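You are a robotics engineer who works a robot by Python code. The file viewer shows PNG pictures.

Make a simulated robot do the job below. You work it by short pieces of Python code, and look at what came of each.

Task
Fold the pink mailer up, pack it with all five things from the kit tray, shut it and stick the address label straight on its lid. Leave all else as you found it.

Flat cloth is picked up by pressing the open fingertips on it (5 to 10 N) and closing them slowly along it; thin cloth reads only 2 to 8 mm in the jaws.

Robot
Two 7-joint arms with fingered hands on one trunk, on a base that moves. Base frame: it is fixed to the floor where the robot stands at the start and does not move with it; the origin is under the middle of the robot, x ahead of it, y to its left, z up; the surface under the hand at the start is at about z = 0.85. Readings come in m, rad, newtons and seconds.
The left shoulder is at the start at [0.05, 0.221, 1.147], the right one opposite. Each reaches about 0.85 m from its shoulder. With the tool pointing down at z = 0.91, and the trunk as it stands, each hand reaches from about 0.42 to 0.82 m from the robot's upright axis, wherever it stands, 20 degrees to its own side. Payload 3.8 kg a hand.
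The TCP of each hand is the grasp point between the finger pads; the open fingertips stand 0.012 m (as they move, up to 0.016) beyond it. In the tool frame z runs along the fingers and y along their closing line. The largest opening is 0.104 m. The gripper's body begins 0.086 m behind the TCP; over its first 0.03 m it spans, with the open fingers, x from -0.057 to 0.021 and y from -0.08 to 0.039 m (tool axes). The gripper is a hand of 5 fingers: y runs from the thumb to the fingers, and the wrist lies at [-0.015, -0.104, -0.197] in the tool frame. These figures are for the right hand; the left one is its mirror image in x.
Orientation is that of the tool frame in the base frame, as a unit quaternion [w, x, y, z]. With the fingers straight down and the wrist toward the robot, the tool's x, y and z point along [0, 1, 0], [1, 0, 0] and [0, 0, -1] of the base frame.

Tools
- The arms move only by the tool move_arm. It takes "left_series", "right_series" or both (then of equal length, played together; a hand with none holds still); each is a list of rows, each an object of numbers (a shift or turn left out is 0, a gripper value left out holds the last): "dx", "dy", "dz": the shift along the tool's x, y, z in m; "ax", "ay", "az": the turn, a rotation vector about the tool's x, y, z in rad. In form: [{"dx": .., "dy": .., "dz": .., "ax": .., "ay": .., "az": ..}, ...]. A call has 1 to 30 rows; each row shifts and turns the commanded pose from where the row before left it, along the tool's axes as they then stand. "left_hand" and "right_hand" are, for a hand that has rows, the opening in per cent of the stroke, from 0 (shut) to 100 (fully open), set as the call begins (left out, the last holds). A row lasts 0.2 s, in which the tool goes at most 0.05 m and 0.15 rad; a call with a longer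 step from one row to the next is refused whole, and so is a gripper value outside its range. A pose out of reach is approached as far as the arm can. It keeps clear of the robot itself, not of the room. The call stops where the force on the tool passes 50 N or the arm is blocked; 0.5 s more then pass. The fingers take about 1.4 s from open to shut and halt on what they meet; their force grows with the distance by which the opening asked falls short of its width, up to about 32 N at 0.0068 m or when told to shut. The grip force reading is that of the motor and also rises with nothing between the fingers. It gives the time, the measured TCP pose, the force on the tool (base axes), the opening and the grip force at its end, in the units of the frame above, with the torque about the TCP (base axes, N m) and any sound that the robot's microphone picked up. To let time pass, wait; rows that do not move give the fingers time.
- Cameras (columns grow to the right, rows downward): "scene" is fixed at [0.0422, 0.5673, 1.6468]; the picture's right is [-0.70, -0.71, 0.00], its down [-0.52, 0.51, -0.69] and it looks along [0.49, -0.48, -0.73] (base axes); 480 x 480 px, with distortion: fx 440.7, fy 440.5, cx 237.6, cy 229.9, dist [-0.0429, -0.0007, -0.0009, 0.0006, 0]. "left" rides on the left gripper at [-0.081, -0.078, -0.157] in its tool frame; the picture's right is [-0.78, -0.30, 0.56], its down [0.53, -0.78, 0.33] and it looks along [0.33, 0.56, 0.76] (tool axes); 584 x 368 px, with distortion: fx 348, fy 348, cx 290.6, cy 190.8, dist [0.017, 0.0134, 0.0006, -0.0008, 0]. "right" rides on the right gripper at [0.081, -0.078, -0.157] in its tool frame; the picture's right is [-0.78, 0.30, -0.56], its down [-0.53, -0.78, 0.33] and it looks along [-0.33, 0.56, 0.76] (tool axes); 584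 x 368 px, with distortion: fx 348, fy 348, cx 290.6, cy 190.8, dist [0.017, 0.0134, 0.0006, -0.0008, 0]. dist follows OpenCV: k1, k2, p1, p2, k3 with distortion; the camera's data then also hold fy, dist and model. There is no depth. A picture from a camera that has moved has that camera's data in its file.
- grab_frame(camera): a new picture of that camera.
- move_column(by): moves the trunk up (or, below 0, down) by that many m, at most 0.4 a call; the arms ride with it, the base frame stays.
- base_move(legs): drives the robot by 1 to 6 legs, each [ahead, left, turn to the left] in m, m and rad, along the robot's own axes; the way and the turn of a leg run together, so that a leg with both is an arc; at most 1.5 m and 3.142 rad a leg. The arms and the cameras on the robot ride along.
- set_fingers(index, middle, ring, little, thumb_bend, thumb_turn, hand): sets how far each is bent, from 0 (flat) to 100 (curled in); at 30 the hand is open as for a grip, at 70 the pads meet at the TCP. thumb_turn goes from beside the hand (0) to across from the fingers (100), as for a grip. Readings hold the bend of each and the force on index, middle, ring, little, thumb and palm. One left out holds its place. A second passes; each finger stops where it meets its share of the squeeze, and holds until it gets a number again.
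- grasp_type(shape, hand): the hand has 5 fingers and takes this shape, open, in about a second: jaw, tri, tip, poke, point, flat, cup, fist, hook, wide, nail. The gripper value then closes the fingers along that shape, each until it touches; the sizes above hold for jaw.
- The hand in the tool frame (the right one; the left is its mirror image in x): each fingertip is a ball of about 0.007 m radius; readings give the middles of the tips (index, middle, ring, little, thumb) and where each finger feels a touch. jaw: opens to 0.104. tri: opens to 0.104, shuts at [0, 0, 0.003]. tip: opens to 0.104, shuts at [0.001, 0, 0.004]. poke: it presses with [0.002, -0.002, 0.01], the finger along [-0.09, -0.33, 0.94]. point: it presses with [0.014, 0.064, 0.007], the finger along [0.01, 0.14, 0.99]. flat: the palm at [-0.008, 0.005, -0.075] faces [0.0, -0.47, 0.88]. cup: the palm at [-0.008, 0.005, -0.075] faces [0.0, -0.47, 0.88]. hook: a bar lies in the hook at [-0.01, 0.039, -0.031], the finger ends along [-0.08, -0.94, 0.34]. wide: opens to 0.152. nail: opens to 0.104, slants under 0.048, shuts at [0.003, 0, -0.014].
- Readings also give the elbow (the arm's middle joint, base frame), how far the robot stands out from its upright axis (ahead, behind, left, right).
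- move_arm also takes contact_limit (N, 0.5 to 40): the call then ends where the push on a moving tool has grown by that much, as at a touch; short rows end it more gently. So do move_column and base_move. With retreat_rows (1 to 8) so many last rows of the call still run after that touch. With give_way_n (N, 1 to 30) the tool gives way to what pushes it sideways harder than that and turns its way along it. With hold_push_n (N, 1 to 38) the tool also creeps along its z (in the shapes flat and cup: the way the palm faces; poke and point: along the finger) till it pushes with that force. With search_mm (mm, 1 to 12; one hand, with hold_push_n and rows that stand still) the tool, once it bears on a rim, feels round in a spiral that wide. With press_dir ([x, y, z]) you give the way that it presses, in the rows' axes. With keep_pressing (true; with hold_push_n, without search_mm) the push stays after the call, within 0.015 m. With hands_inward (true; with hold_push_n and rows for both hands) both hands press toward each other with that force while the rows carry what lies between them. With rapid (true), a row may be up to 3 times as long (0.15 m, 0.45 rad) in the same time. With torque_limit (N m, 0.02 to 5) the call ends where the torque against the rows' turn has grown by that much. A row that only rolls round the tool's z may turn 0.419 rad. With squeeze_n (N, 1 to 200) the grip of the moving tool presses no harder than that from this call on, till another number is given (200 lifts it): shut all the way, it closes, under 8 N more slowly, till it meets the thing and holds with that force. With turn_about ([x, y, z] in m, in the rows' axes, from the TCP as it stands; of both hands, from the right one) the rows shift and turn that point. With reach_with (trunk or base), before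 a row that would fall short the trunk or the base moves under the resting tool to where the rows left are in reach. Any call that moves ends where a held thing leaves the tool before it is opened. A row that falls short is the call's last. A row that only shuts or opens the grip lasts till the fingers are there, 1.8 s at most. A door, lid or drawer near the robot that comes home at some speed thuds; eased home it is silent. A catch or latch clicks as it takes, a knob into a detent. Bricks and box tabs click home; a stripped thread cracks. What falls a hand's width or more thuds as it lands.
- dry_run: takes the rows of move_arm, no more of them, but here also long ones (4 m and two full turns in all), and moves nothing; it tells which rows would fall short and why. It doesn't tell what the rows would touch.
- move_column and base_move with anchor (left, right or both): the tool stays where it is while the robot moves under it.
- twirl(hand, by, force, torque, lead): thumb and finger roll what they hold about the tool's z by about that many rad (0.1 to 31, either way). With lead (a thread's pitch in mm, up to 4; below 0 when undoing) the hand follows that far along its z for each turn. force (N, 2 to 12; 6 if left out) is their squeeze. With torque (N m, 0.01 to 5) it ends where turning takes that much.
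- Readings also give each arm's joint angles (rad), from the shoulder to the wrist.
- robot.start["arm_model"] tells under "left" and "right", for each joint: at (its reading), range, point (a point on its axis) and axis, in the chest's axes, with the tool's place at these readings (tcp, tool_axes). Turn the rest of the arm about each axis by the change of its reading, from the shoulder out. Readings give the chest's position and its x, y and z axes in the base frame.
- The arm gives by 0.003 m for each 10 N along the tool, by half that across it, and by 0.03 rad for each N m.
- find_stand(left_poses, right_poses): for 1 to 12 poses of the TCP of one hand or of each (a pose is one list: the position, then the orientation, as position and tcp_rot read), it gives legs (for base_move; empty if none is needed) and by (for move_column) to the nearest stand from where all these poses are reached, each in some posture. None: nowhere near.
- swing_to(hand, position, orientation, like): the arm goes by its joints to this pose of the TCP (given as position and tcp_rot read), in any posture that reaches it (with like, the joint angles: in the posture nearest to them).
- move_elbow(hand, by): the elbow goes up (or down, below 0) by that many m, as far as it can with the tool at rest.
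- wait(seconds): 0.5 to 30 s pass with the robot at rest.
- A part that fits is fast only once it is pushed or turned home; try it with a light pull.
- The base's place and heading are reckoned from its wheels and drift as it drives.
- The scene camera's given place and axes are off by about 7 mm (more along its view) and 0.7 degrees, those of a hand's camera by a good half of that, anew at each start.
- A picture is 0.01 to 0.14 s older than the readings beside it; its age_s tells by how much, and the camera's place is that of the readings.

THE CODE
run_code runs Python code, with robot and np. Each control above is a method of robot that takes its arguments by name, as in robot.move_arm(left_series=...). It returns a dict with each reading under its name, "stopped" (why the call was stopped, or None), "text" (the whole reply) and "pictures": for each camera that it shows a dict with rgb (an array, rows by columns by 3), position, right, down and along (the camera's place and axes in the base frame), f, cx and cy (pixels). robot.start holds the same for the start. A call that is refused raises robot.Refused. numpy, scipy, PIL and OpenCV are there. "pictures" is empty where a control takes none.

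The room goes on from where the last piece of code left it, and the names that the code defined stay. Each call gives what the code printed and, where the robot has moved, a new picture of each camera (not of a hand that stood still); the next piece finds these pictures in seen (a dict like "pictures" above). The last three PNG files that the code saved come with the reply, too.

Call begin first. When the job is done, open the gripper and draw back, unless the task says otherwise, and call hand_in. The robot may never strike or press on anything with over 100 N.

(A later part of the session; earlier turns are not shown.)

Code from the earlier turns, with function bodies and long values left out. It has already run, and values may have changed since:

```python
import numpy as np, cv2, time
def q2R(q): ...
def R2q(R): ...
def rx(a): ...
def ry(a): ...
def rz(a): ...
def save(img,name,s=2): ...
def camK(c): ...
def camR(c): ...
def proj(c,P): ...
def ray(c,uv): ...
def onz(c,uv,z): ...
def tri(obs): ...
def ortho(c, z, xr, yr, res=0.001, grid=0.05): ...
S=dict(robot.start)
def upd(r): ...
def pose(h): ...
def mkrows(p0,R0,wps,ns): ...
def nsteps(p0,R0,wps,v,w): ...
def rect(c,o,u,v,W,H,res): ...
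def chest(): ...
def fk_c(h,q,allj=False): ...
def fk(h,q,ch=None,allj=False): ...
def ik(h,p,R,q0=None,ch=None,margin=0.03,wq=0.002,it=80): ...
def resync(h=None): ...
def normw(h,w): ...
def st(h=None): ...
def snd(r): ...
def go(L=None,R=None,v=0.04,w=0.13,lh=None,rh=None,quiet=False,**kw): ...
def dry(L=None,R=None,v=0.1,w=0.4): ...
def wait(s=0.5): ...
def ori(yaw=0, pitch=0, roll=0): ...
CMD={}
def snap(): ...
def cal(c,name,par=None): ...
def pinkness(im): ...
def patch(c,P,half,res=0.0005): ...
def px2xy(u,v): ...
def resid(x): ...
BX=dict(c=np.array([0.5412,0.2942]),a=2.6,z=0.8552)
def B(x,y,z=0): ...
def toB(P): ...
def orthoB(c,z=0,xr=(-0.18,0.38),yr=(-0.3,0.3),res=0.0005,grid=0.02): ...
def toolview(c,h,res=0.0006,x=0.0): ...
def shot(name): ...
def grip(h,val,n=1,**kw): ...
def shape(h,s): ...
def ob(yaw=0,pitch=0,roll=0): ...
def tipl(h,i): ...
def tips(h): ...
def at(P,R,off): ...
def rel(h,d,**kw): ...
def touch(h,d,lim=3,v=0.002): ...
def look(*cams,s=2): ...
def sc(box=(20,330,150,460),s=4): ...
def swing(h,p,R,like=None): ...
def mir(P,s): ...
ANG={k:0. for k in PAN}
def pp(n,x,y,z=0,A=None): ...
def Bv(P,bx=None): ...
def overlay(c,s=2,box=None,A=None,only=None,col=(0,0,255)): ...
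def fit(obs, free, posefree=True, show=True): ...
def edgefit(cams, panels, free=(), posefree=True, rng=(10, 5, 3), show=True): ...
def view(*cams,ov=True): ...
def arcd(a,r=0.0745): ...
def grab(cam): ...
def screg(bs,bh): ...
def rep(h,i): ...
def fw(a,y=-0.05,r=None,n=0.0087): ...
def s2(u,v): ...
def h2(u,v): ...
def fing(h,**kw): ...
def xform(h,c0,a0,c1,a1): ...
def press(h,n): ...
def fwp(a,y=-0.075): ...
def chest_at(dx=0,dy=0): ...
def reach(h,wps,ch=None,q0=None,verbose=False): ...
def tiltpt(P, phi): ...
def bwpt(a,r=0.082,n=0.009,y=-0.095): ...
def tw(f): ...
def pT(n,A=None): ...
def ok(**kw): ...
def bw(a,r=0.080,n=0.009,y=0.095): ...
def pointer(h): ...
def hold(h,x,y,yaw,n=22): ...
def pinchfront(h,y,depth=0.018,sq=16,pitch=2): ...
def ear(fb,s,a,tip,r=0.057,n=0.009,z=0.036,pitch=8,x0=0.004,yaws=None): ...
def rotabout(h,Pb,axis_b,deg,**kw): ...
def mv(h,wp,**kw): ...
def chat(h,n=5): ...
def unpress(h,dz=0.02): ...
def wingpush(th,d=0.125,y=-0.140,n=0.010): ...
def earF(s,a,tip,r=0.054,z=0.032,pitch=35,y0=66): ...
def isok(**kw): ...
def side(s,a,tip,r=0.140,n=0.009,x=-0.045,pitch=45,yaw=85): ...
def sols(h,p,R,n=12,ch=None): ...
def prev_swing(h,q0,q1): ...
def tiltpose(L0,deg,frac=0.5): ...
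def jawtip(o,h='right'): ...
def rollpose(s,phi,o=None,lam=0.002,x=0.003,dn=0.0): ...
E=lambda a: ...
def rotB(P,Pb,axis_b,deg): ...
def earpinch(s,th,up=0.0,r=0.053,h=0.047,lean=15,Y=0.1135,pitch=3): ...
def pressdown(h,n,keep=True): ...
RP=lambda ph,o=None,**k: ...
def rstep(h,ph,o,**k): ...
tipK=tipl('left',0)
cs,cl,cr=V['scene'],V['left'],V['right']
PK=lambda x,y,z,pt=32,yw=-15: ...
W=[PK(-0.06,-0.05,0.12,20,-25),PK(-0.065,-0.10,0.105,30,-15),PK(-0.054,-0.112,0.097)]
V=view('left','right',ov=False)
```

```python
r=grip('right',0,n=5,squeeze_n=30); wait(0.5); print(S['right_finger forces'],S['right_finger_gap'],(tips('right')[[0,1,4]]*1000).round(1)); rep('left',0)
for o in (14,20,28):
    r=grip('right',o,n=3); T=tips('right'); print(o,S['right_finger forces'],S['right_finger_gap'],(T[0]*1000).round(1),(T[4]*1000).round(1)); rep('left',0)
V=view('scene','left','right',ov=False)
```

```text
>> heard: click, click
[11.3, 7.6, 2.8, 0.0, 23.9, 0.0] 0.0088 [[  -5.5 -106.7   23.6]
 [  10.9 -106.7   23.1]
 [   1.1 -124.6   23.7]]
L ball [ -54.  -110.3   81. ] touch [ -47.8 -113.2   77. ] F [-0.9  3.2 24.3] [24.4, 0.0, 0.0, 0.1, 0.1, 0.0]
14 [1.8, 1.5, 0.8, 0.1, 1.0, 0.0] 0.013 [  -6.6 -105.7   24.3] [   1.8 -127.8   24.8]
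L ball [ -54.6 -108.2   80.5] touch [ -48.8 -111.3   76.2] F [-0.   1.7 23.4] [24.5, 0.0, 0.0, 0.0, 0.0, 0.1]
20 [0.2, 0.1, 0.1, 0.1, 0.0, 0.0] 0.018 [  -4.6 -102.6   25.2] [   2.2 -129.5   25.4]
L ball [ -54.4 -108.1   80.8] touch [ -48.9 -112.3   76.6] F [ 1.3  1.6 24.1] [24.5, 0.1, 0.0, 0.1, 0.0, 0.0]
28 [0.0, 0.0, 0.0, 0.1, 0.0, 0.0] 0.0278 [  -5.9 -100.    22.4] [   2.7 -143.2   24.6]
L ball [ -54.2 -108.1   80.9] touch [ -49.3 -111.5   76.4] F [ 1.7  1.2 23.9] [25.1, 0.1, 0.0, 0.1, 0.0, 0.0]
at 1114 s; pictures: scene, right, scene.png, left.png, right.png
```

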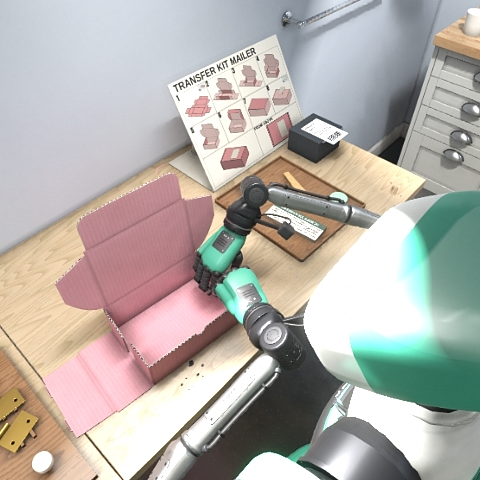

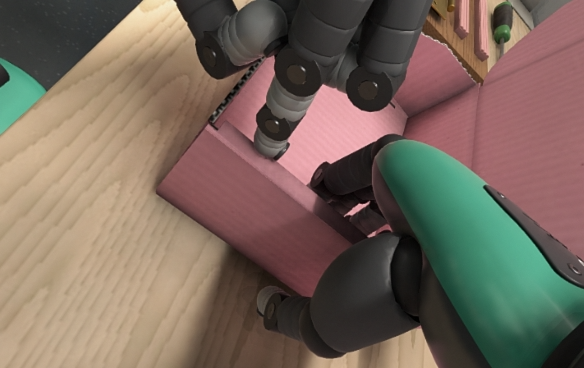

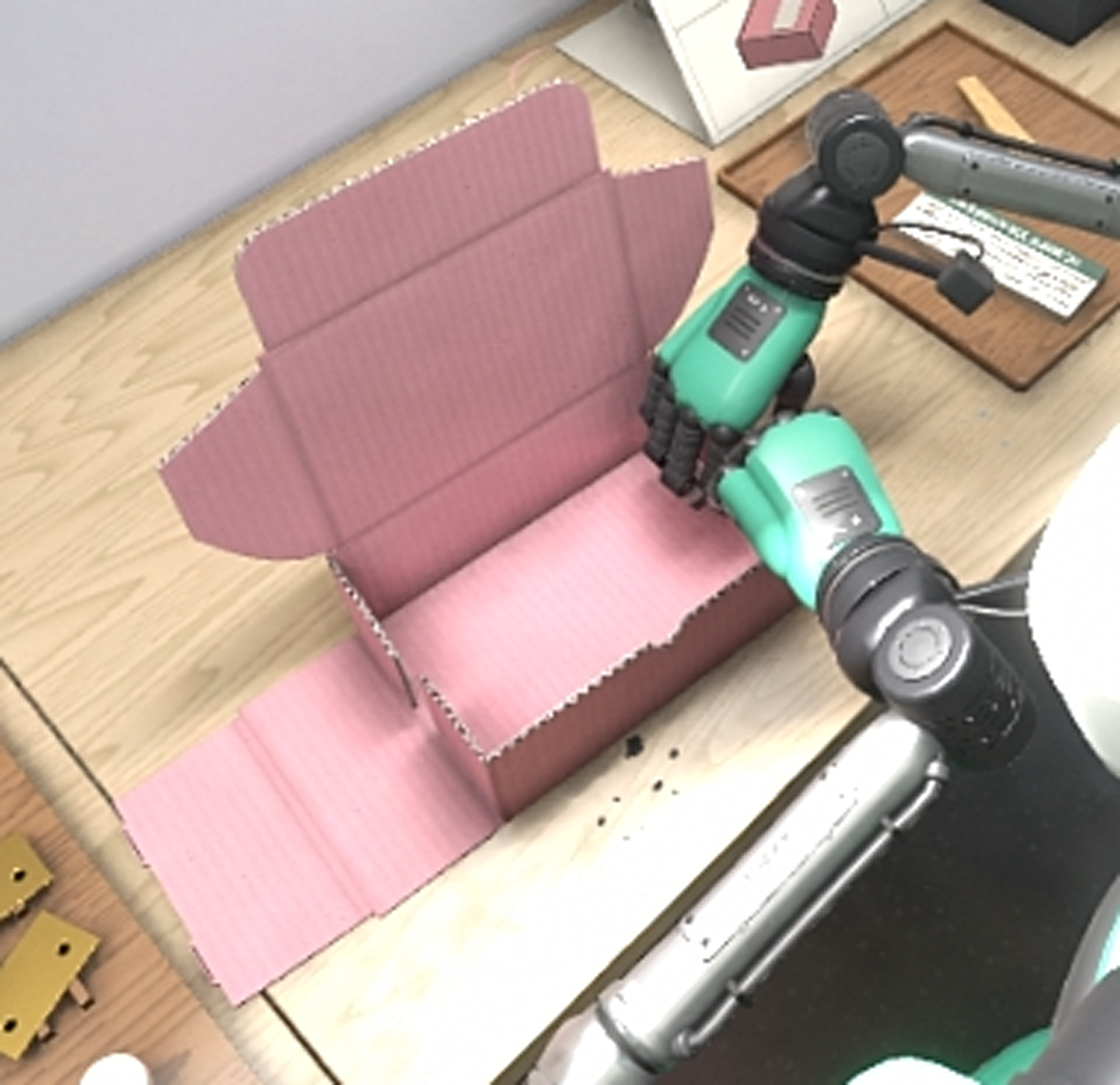

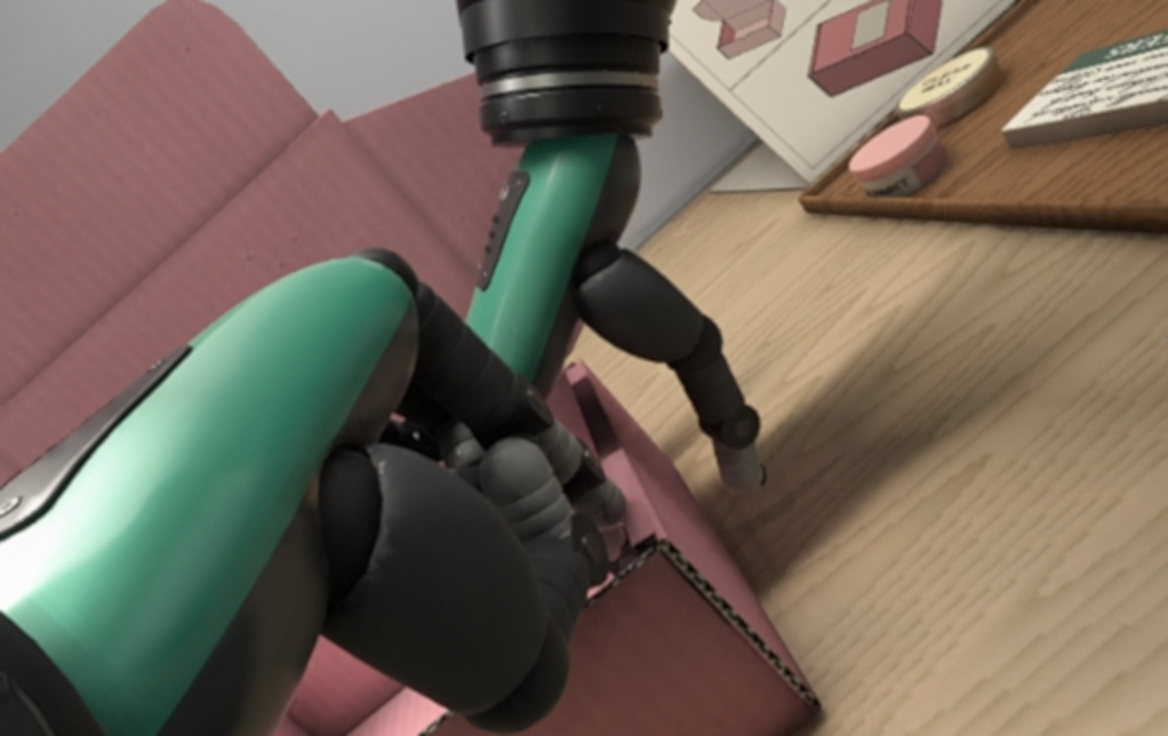

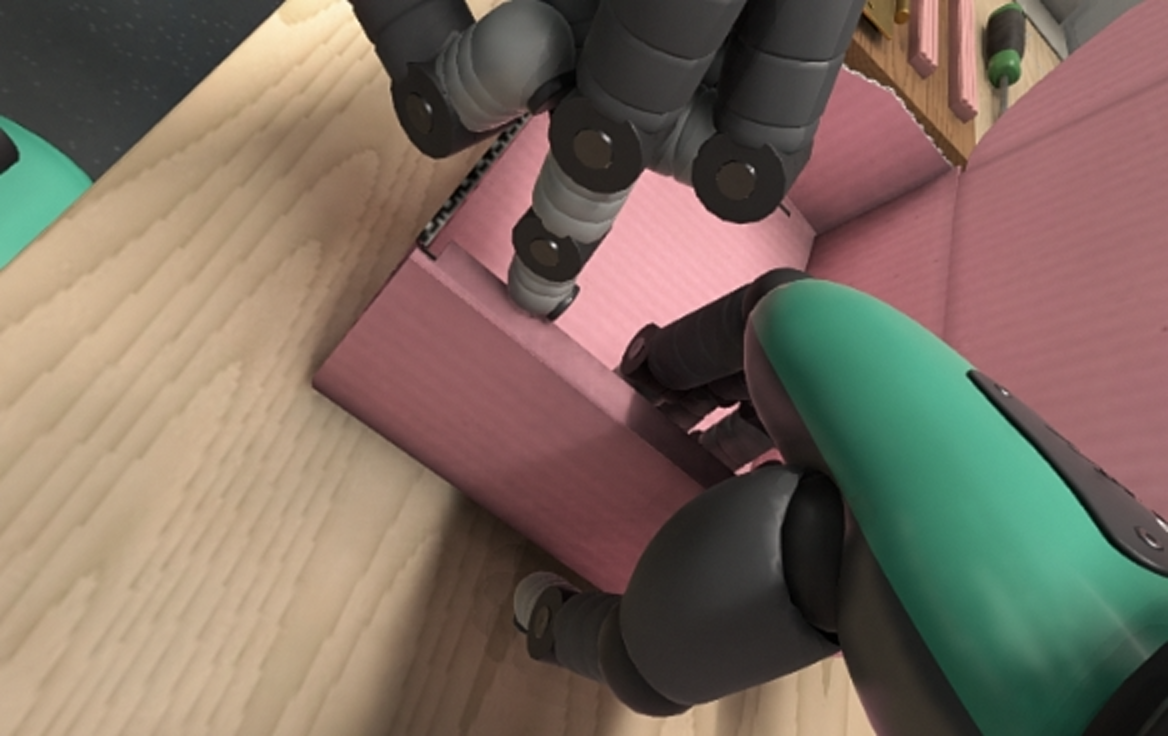

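```python
unpress('left',0.025)
W=[PK(-0.06,-0.10,0.115,28,-15),PK(-0.06,-0.04,0.13,15,-30),PK(-0.05,0.10,0.14,10,-60),PK(-0.04,0.17,0.14,15,-80)]
ok(L=W); go(L=W,v=0.03,quiet=True); resync()
shape('left','jaw')
r=grip('right',0,n=5,squeeze_n=25); wait(0.5); st('right')
p,R=CMD['right']; tgt=(p+np.array([-0.004,-0.105,0.001]),R)
ok(R=[tgt]); go(R=[tgt],v=0.008,contact_limit=5)
BX['c']=BX['c']+[-0.004,-0.105]
V=view('scene','left','right')
```

```text
err [  0.   -0.6 -14. ] 1.5 deg | L p [0.4205 0.2031 0.9464] z [ 0.5  -0.17 -0.85] y [ 0.8  -0.27  0.53] F [0.9, 1.2, 0.0] gap 0.0 ff [0.1, 0.1, 0.0, 0.0, 0.0, 0.0]
R p [0.4763 0.1843 0.8779] z [ 0. -0. -1.] y [-0.03  1.   -0.  ] F [-0.1, 0.3, 0.8] gap 0.0059 ff [11.1, 8.4, 2.1, 0.0, 21.7, 0.0]
 err [-1.1  0.5  1.4] 0.1 deg | R p [0.473  0.0811 0.8798] z [-0. -0. -1.] y [-0.02  1.   -0.  ] F [0.9, -0.8, 0.4] gap 0.0045 ff [11.5, 8.7, 2.1, 0.0, 22.1, 0.0]
at 1130 s; pictures: scene, right, left, scene.png, left.png, right.png
```

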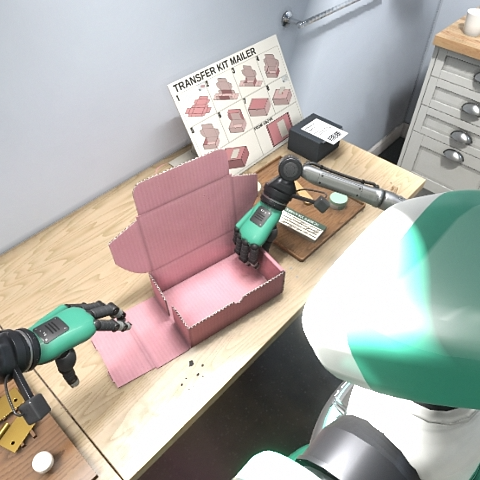

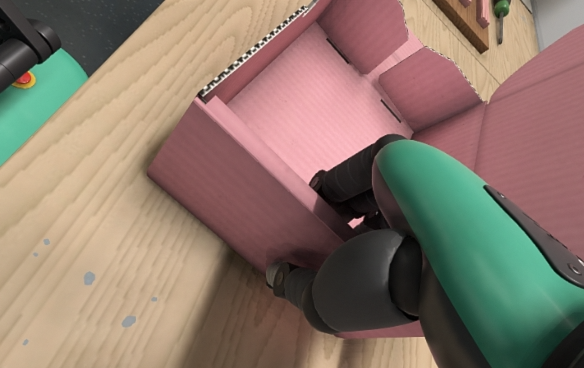

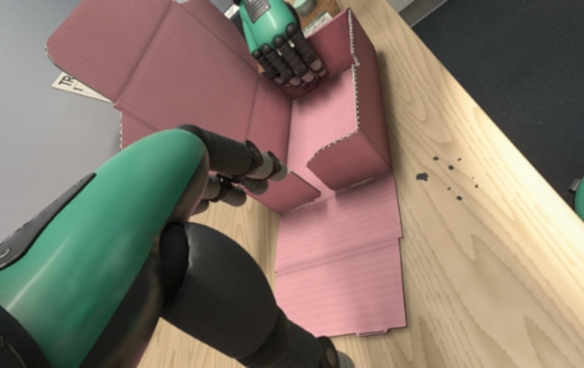

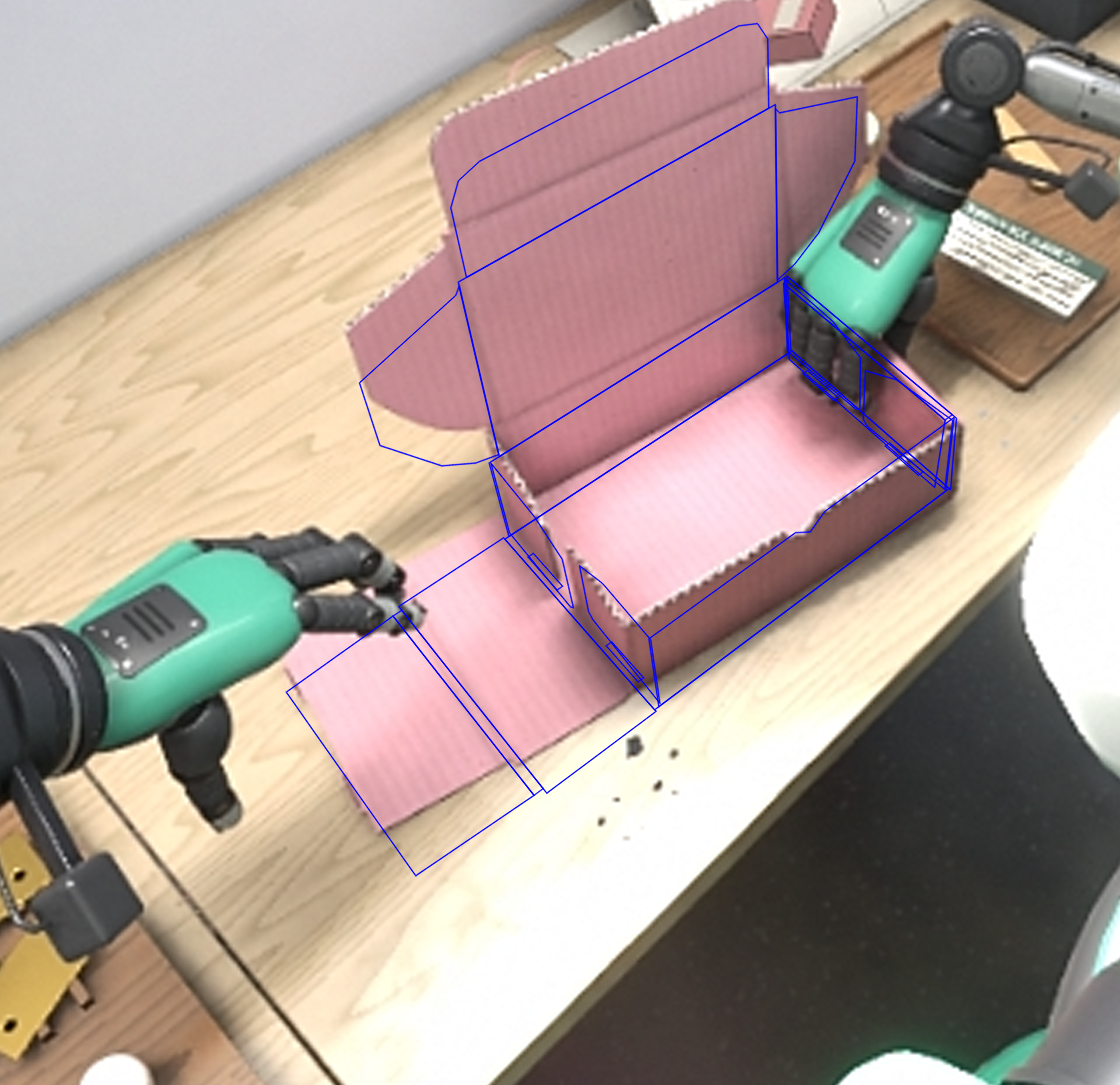

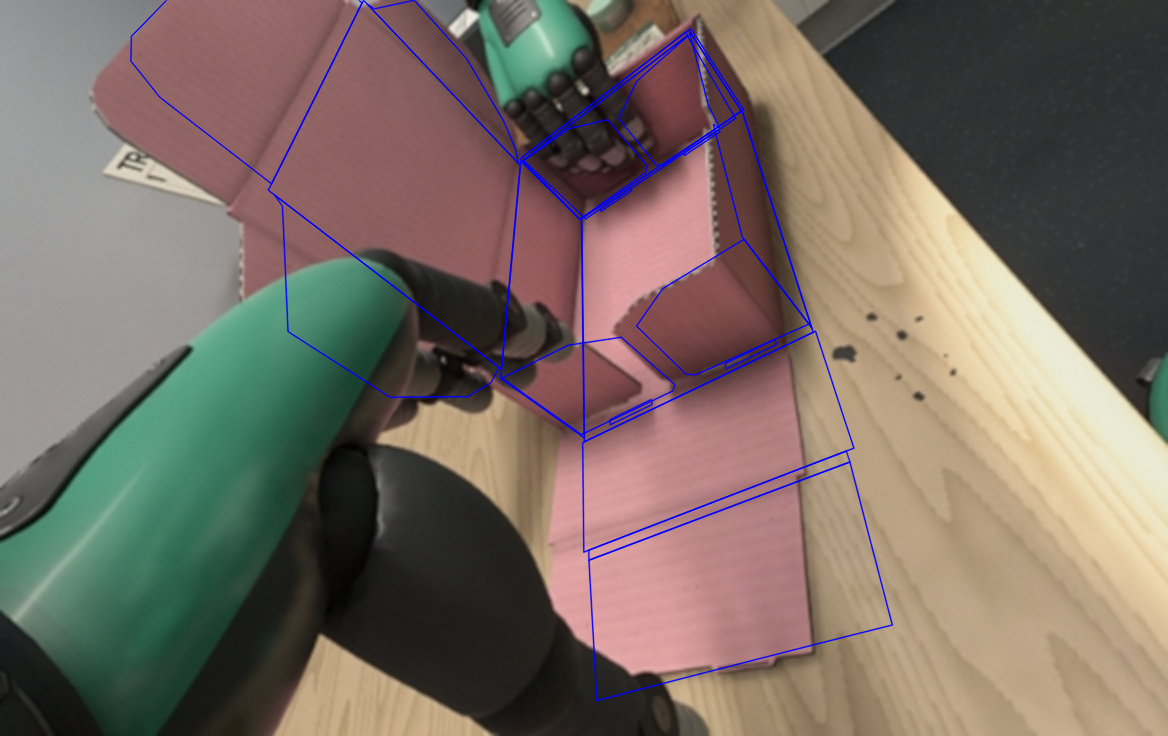

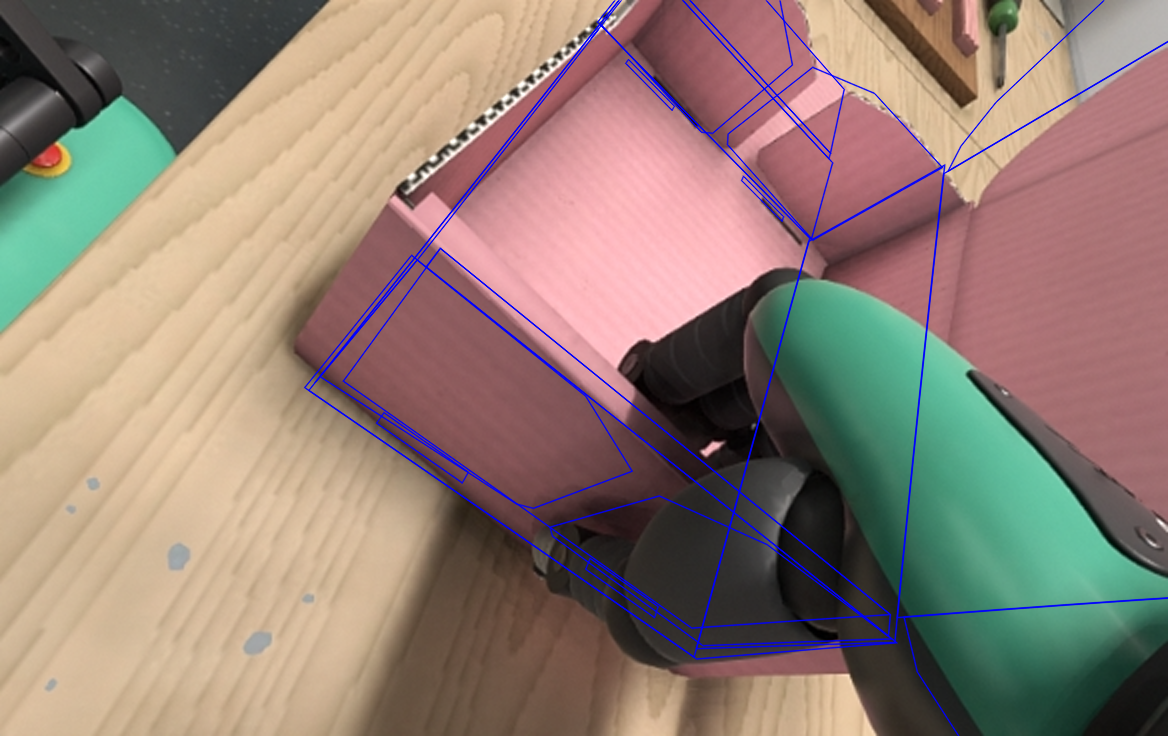

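```python
cs,cl,cr=V['scene'],V['left'],V['right']
fit([(cs,'iL',-.0705,.271,*s2(383,831)),(cs,'front',-.151,.114,*s2(627,624)),(cs,'wL',.270,.172,*s2(346,329)),(cs,'wR',.270,-.172,*s2(864,84)),
(cl,'iL',-.0705,.271,*h2(813,653)),(cl,'sL',-.0775,.192,*h2(806,473)),(cl,'sL',.0775,.192,*h2(548,544)),(cl,'base',.0762,-.110,*h2(580,219)),
(cr,'base',-.0775,-.119,*h2(295,350)),(cr,'sR',-.0775,-.192,*h2(393,197))],['back','front'])
print('knob',onz(cs,(42,462),0.89),onz(cs,(42,462),0.90))
grip('left',40,n=3); tipT=tipl('left',4); print(tipT)
T0=at(B(-0.04,0.305,0.009),ob(-88,39),tipT); Tup=(T0[0]+[0,0,0.06],T0[1]); T1=at(B(-0.04,0.254,0.009),ob(-88,39),tipT)
for P in (T0,T1): print('cam',P[0]+P[1]@[-0.081,-0.078,-0.157],'wrist',P[0]+P[1]@[0.015,-0.104,-0.197])
print(isok(L=[Tup,T0,T1]+[side(1,a,tipT,x=-0.02,yaw=88,pitch=39) for a in (20,45,80)]))
```

```text
BX {'c': array([0.4824, 0.2006]), 'a': np.float64(-9.717848362571221), 'z': 0.8525} {'back': np.float64(82.7), 'front': np.float64(89.0)} res [2.5 1.6 1.2 1.2 2.1 2.4 2.4 6.1 3.6 2.9]
knob [[0.4201 0.6423 0.89  ]] [[0.4153 0.6412 0.9   ]]
[ 0.0001 -0.028   0.0032]
cam [0.4328 0.6573 0.9545] wrist [0.534  0.6894 0.9693]
cam [0.4242 0.607  0.9545] wrist [0.5254 0.6391 0.9693]
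ok
at 1134 s; pictures: scene, left
```

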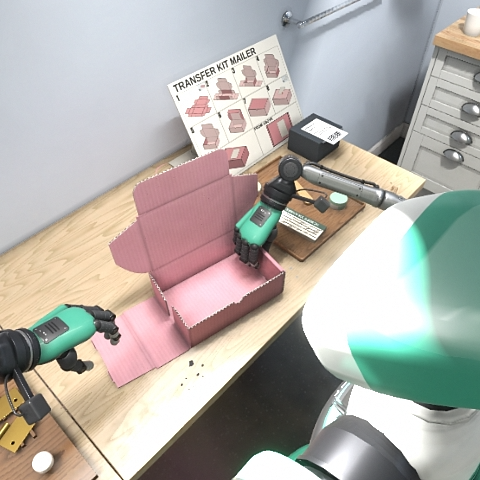

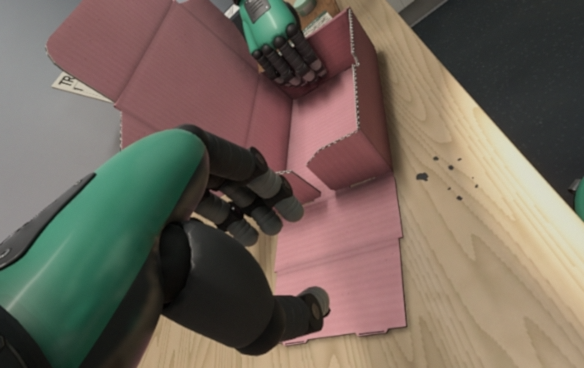

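```python
T0=at(B(-0.042,0.318,0.009),ob(-88,39),tipT); Tup=(T0[0]+[0,0,0.06],T0[1])
go(L=[Tup],quiet=True); resync('left'); go(L=[T0],v=0.012,contact_limit=3); 
resync('right'); R0=CMD['right']
go(R=[tiltpose(R0,d,1.0) for d in (5,9,13)],v=0.004,w=0.05)
ANG['base']=13
V=view('scene','left')
```

```text
err [-1.7  1.1  2.3] 0.2 deg | L p [0.4902 0.5027 0.8839] z [-0.08 -0.62 -0.78] y [-0.11 -0.77  0.63] F [-1.0, 0.3, -0.6] gap 0.0421 ff [0.0, 0.0, 0.0, 0.0, 0.1, 0.0]
 err [-0.4 -0.8  0.9] 0.1 deg | R p [0.4804 0.0792 0.8947] z [-0.22  0.03 -0.97] y [-0.02  1.    0.04] F [0.3, 0.1, -1.2] gap 0.005 ff [10.9, 11.1, 2.0, 0.0, 24.1, 0.1]
at 1139 s; pictures: scene, right, left, scene.png, left.png
```

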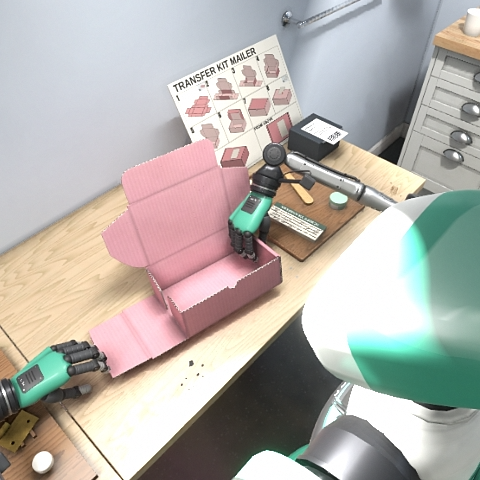

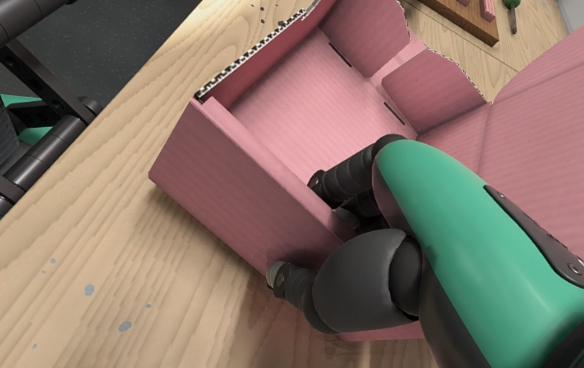

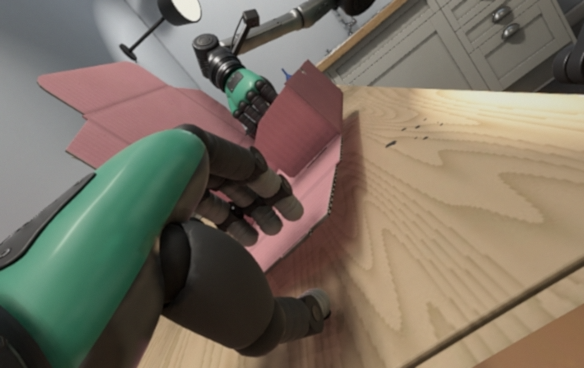

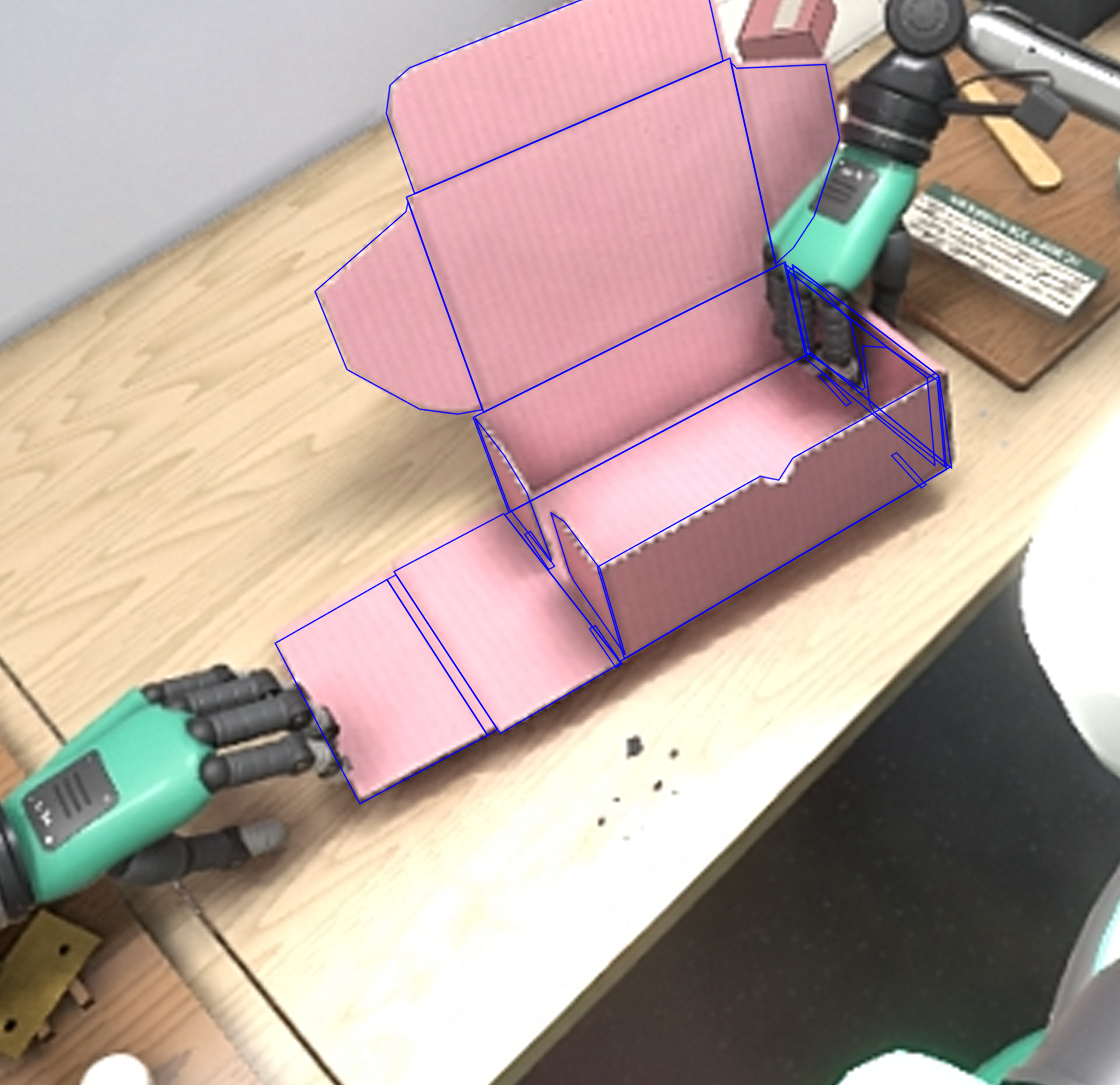

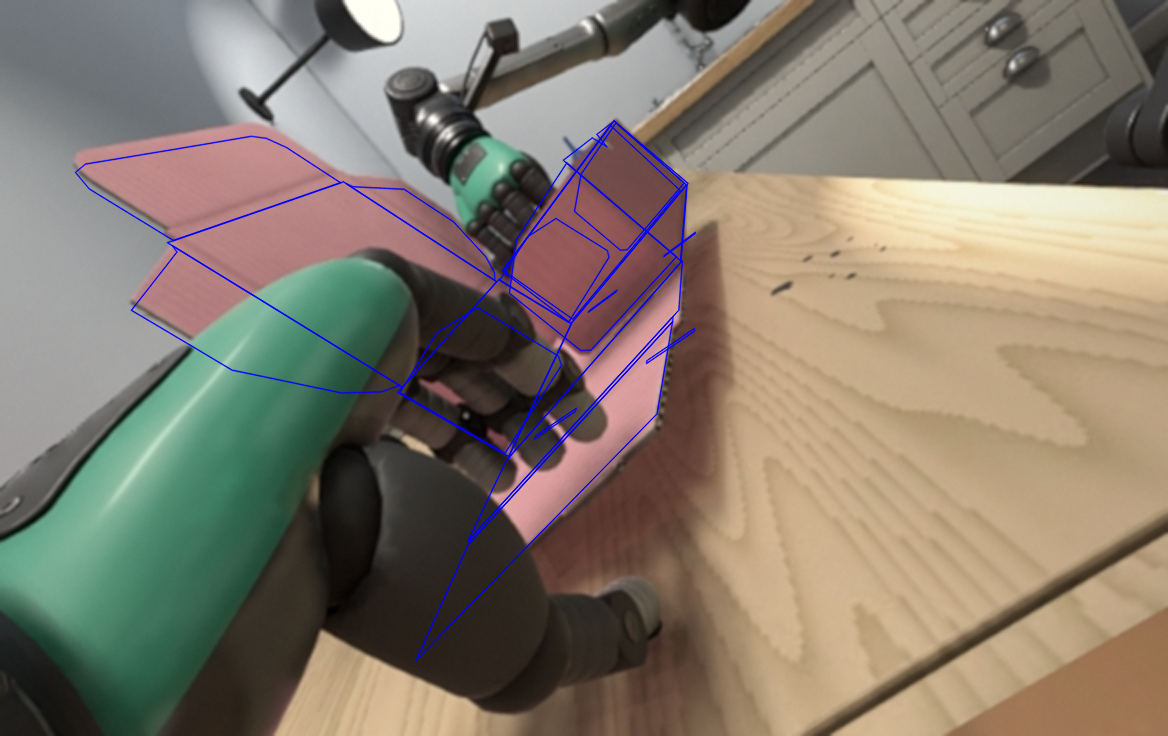

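```python
resync('left')
T1=at(B(-0.040,0.252,0.008),ob(-88,39),tipT)
r=go(L=[T1],v=0.006,contact_limit=1.5); wait(0.5); rep('left',4)
go(R=[tiltpose(R0,d,1.0) for d in (9,5,0)],v=0.004,w=0.05,contact_limit=4); wait(0.5); rep('left',4)
grip('right',32,n=4); wait(0.5); rep('left',4)
ANG['base']=0
V=view('scene','left')
```

```text
STOPPED: stopped in row 12 (left hand): the force on the tool changed by as muc
 err [ 0.5  6.3 -1.2] 0.4 deg | L p [0.4832 0.4425 0.8794] z [-0.09 -0.63 -0.77] y [-0.1  -0.77  0.63] F [0.6, 0.1, 0.9] gap 0.0403 ff [0.0, 0.1, 0.1, 0.0, 1.1, 0.0]
L ball [-40.6 258.1   6.8] touch [-44.7 254.9  -2.4] F [-0.4 -0.6  1.3] [0.1, 0.1, 0.0, 0.0, 1.7, 0.0]
 err [-2.  -0.6  0.9] 0.3 deg | R p [0.4711 0.0807 0.8807] z [ 0.  0. -1.] y [-0.02  1.   -0.  ] F [0.0, 0.0, -0.7] gap 0.0046 ff [11.8, 9.7, 1.4, 0.0, 23.3, 0.1]
L ball [-41.  260.4   6.3] touch [-45.4 256.2  -1.9] F [ 0.  -0.2  2.9] [0.0, 0.1, 0.0, 0.1, 3.6, 0.1]
L ball [-41.1 260.4   6.4] touch [-46.1 257.4  -1.3] F [0.1 0.1 3.4] [0.0, 0.0, 0.1, 0.1, 3.7, 0.0]
at 1148 s; pictures: scene, right, left, scene.png, left.png
```

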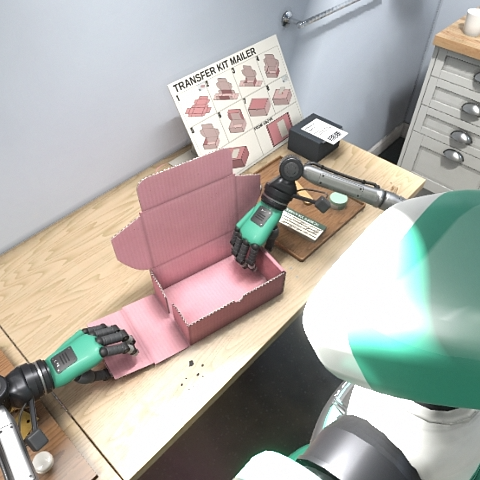

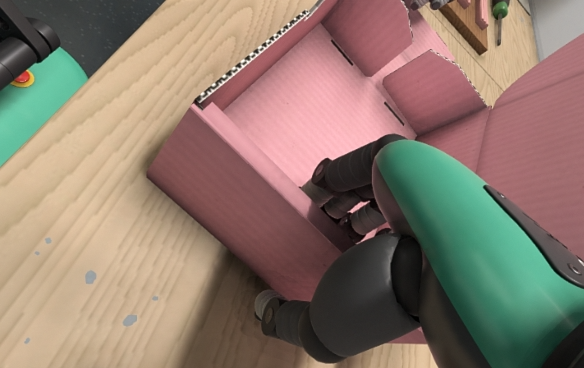

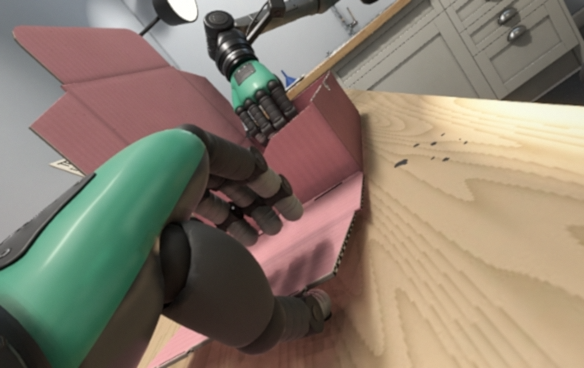

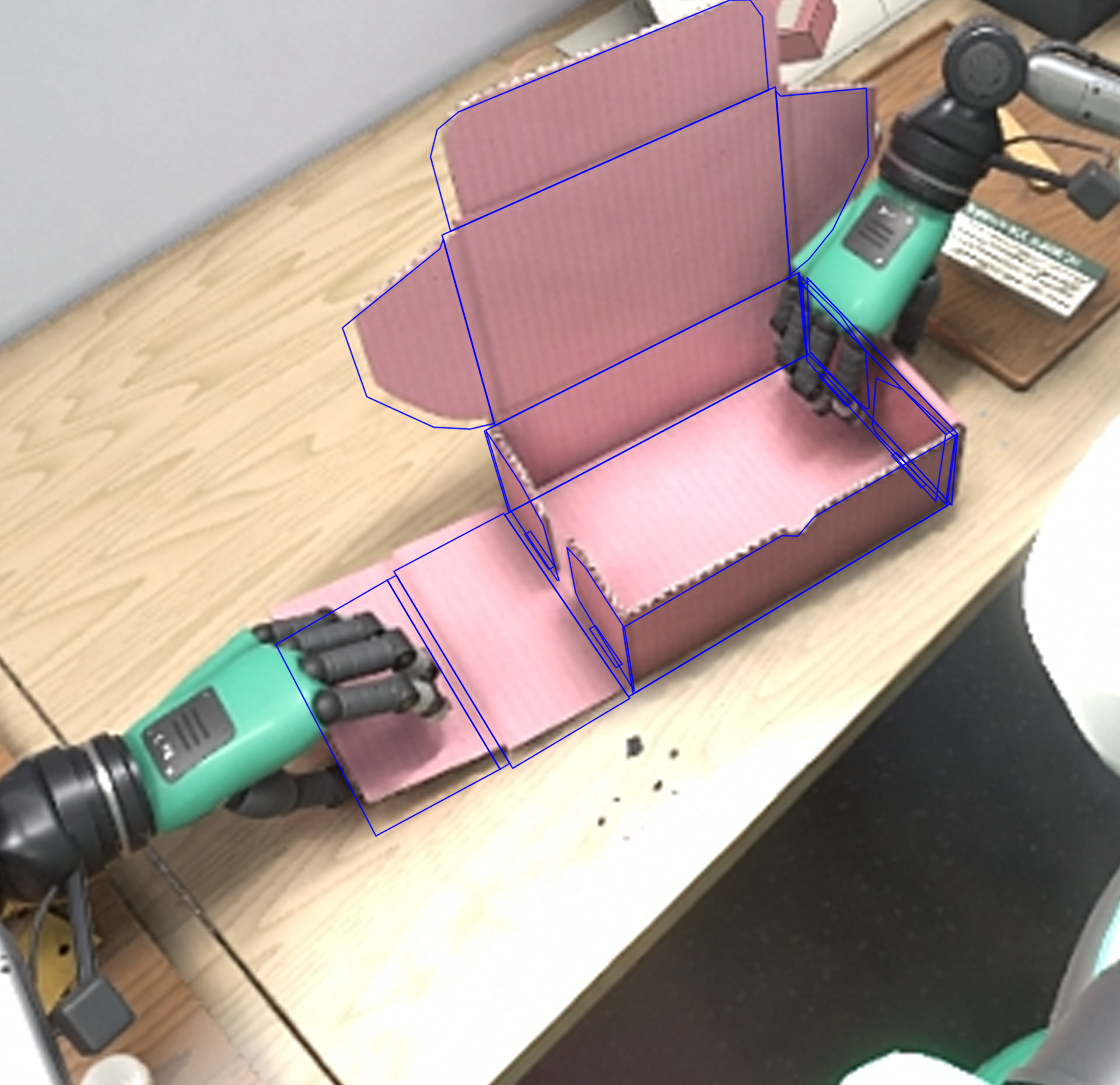

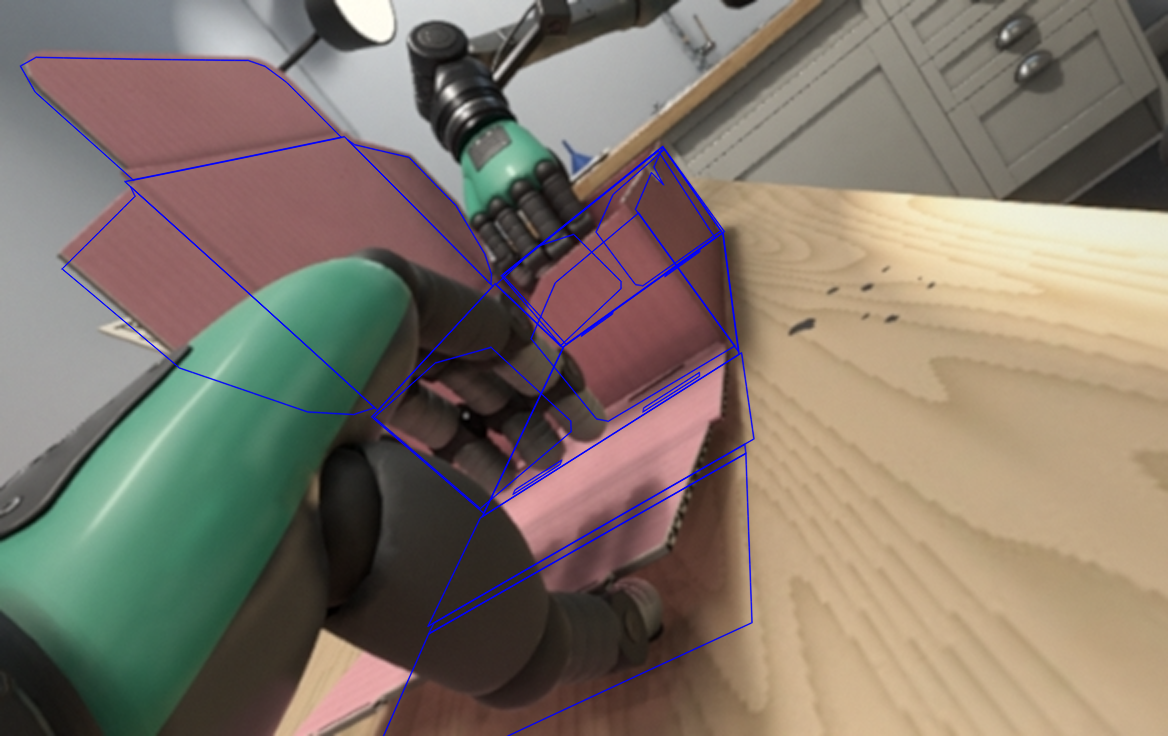

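```python
resync(); rel('left',[0,0,0.003],v=0.002,quiet=True)
rel('right',[0,0,0.085],v=0.02,quiet=True,contact_limit=3); resync('right')
W=[(B(-0.02,-0.08,0.125),ob(45,1)),(B(-0.004,-0.03,0.12),ob(0,1))]
ok(R=W+[(B(0,-0.03,0.01),ob(0,1))]); go(R=W,quiet=True); grip('right',100,n=3,squeeze_n=200); resync('right')
hold('right',-0.001,-0.03,0,n=22); rep('left',4)
ANG['sL']=7
V=view('scene','right')
```

```text
STOPPED: stopped in row 10 (right hand): the force on the tool changed by as mu
 err [-0.3  1.1  7.4] 0.3 deg | R p [0.476  0.1723 0.8639] z [ 0.01  0.   -1.  ] y [ 0.99 -0.17  0.01] F [0.0, 0.1, 1.0] gap 0.1022 ff [0.1, 1.3, 0.0, 0.0, 0.0, 0.0]
R p [0.4763 0.1739 0.8628] z [ 0.03 -0.   -1.  ] y [ 0.99 -0.17  0.03] F [-2.3, -0.4, 21.3] gap 0.1021 ff [0.1, 14.3, 0.0, 0.1, 7.1, 0.0]
L ball [-42.7 260.8   9.5] touch [-42.7 267.7  22.6] F [ 0.1  0.2 -0.2] [0.0, 0.0, 0.0, 0.1, 0.4, 0.0]
at 1164 s; pictures: scene, right, scene.png, right.png
```

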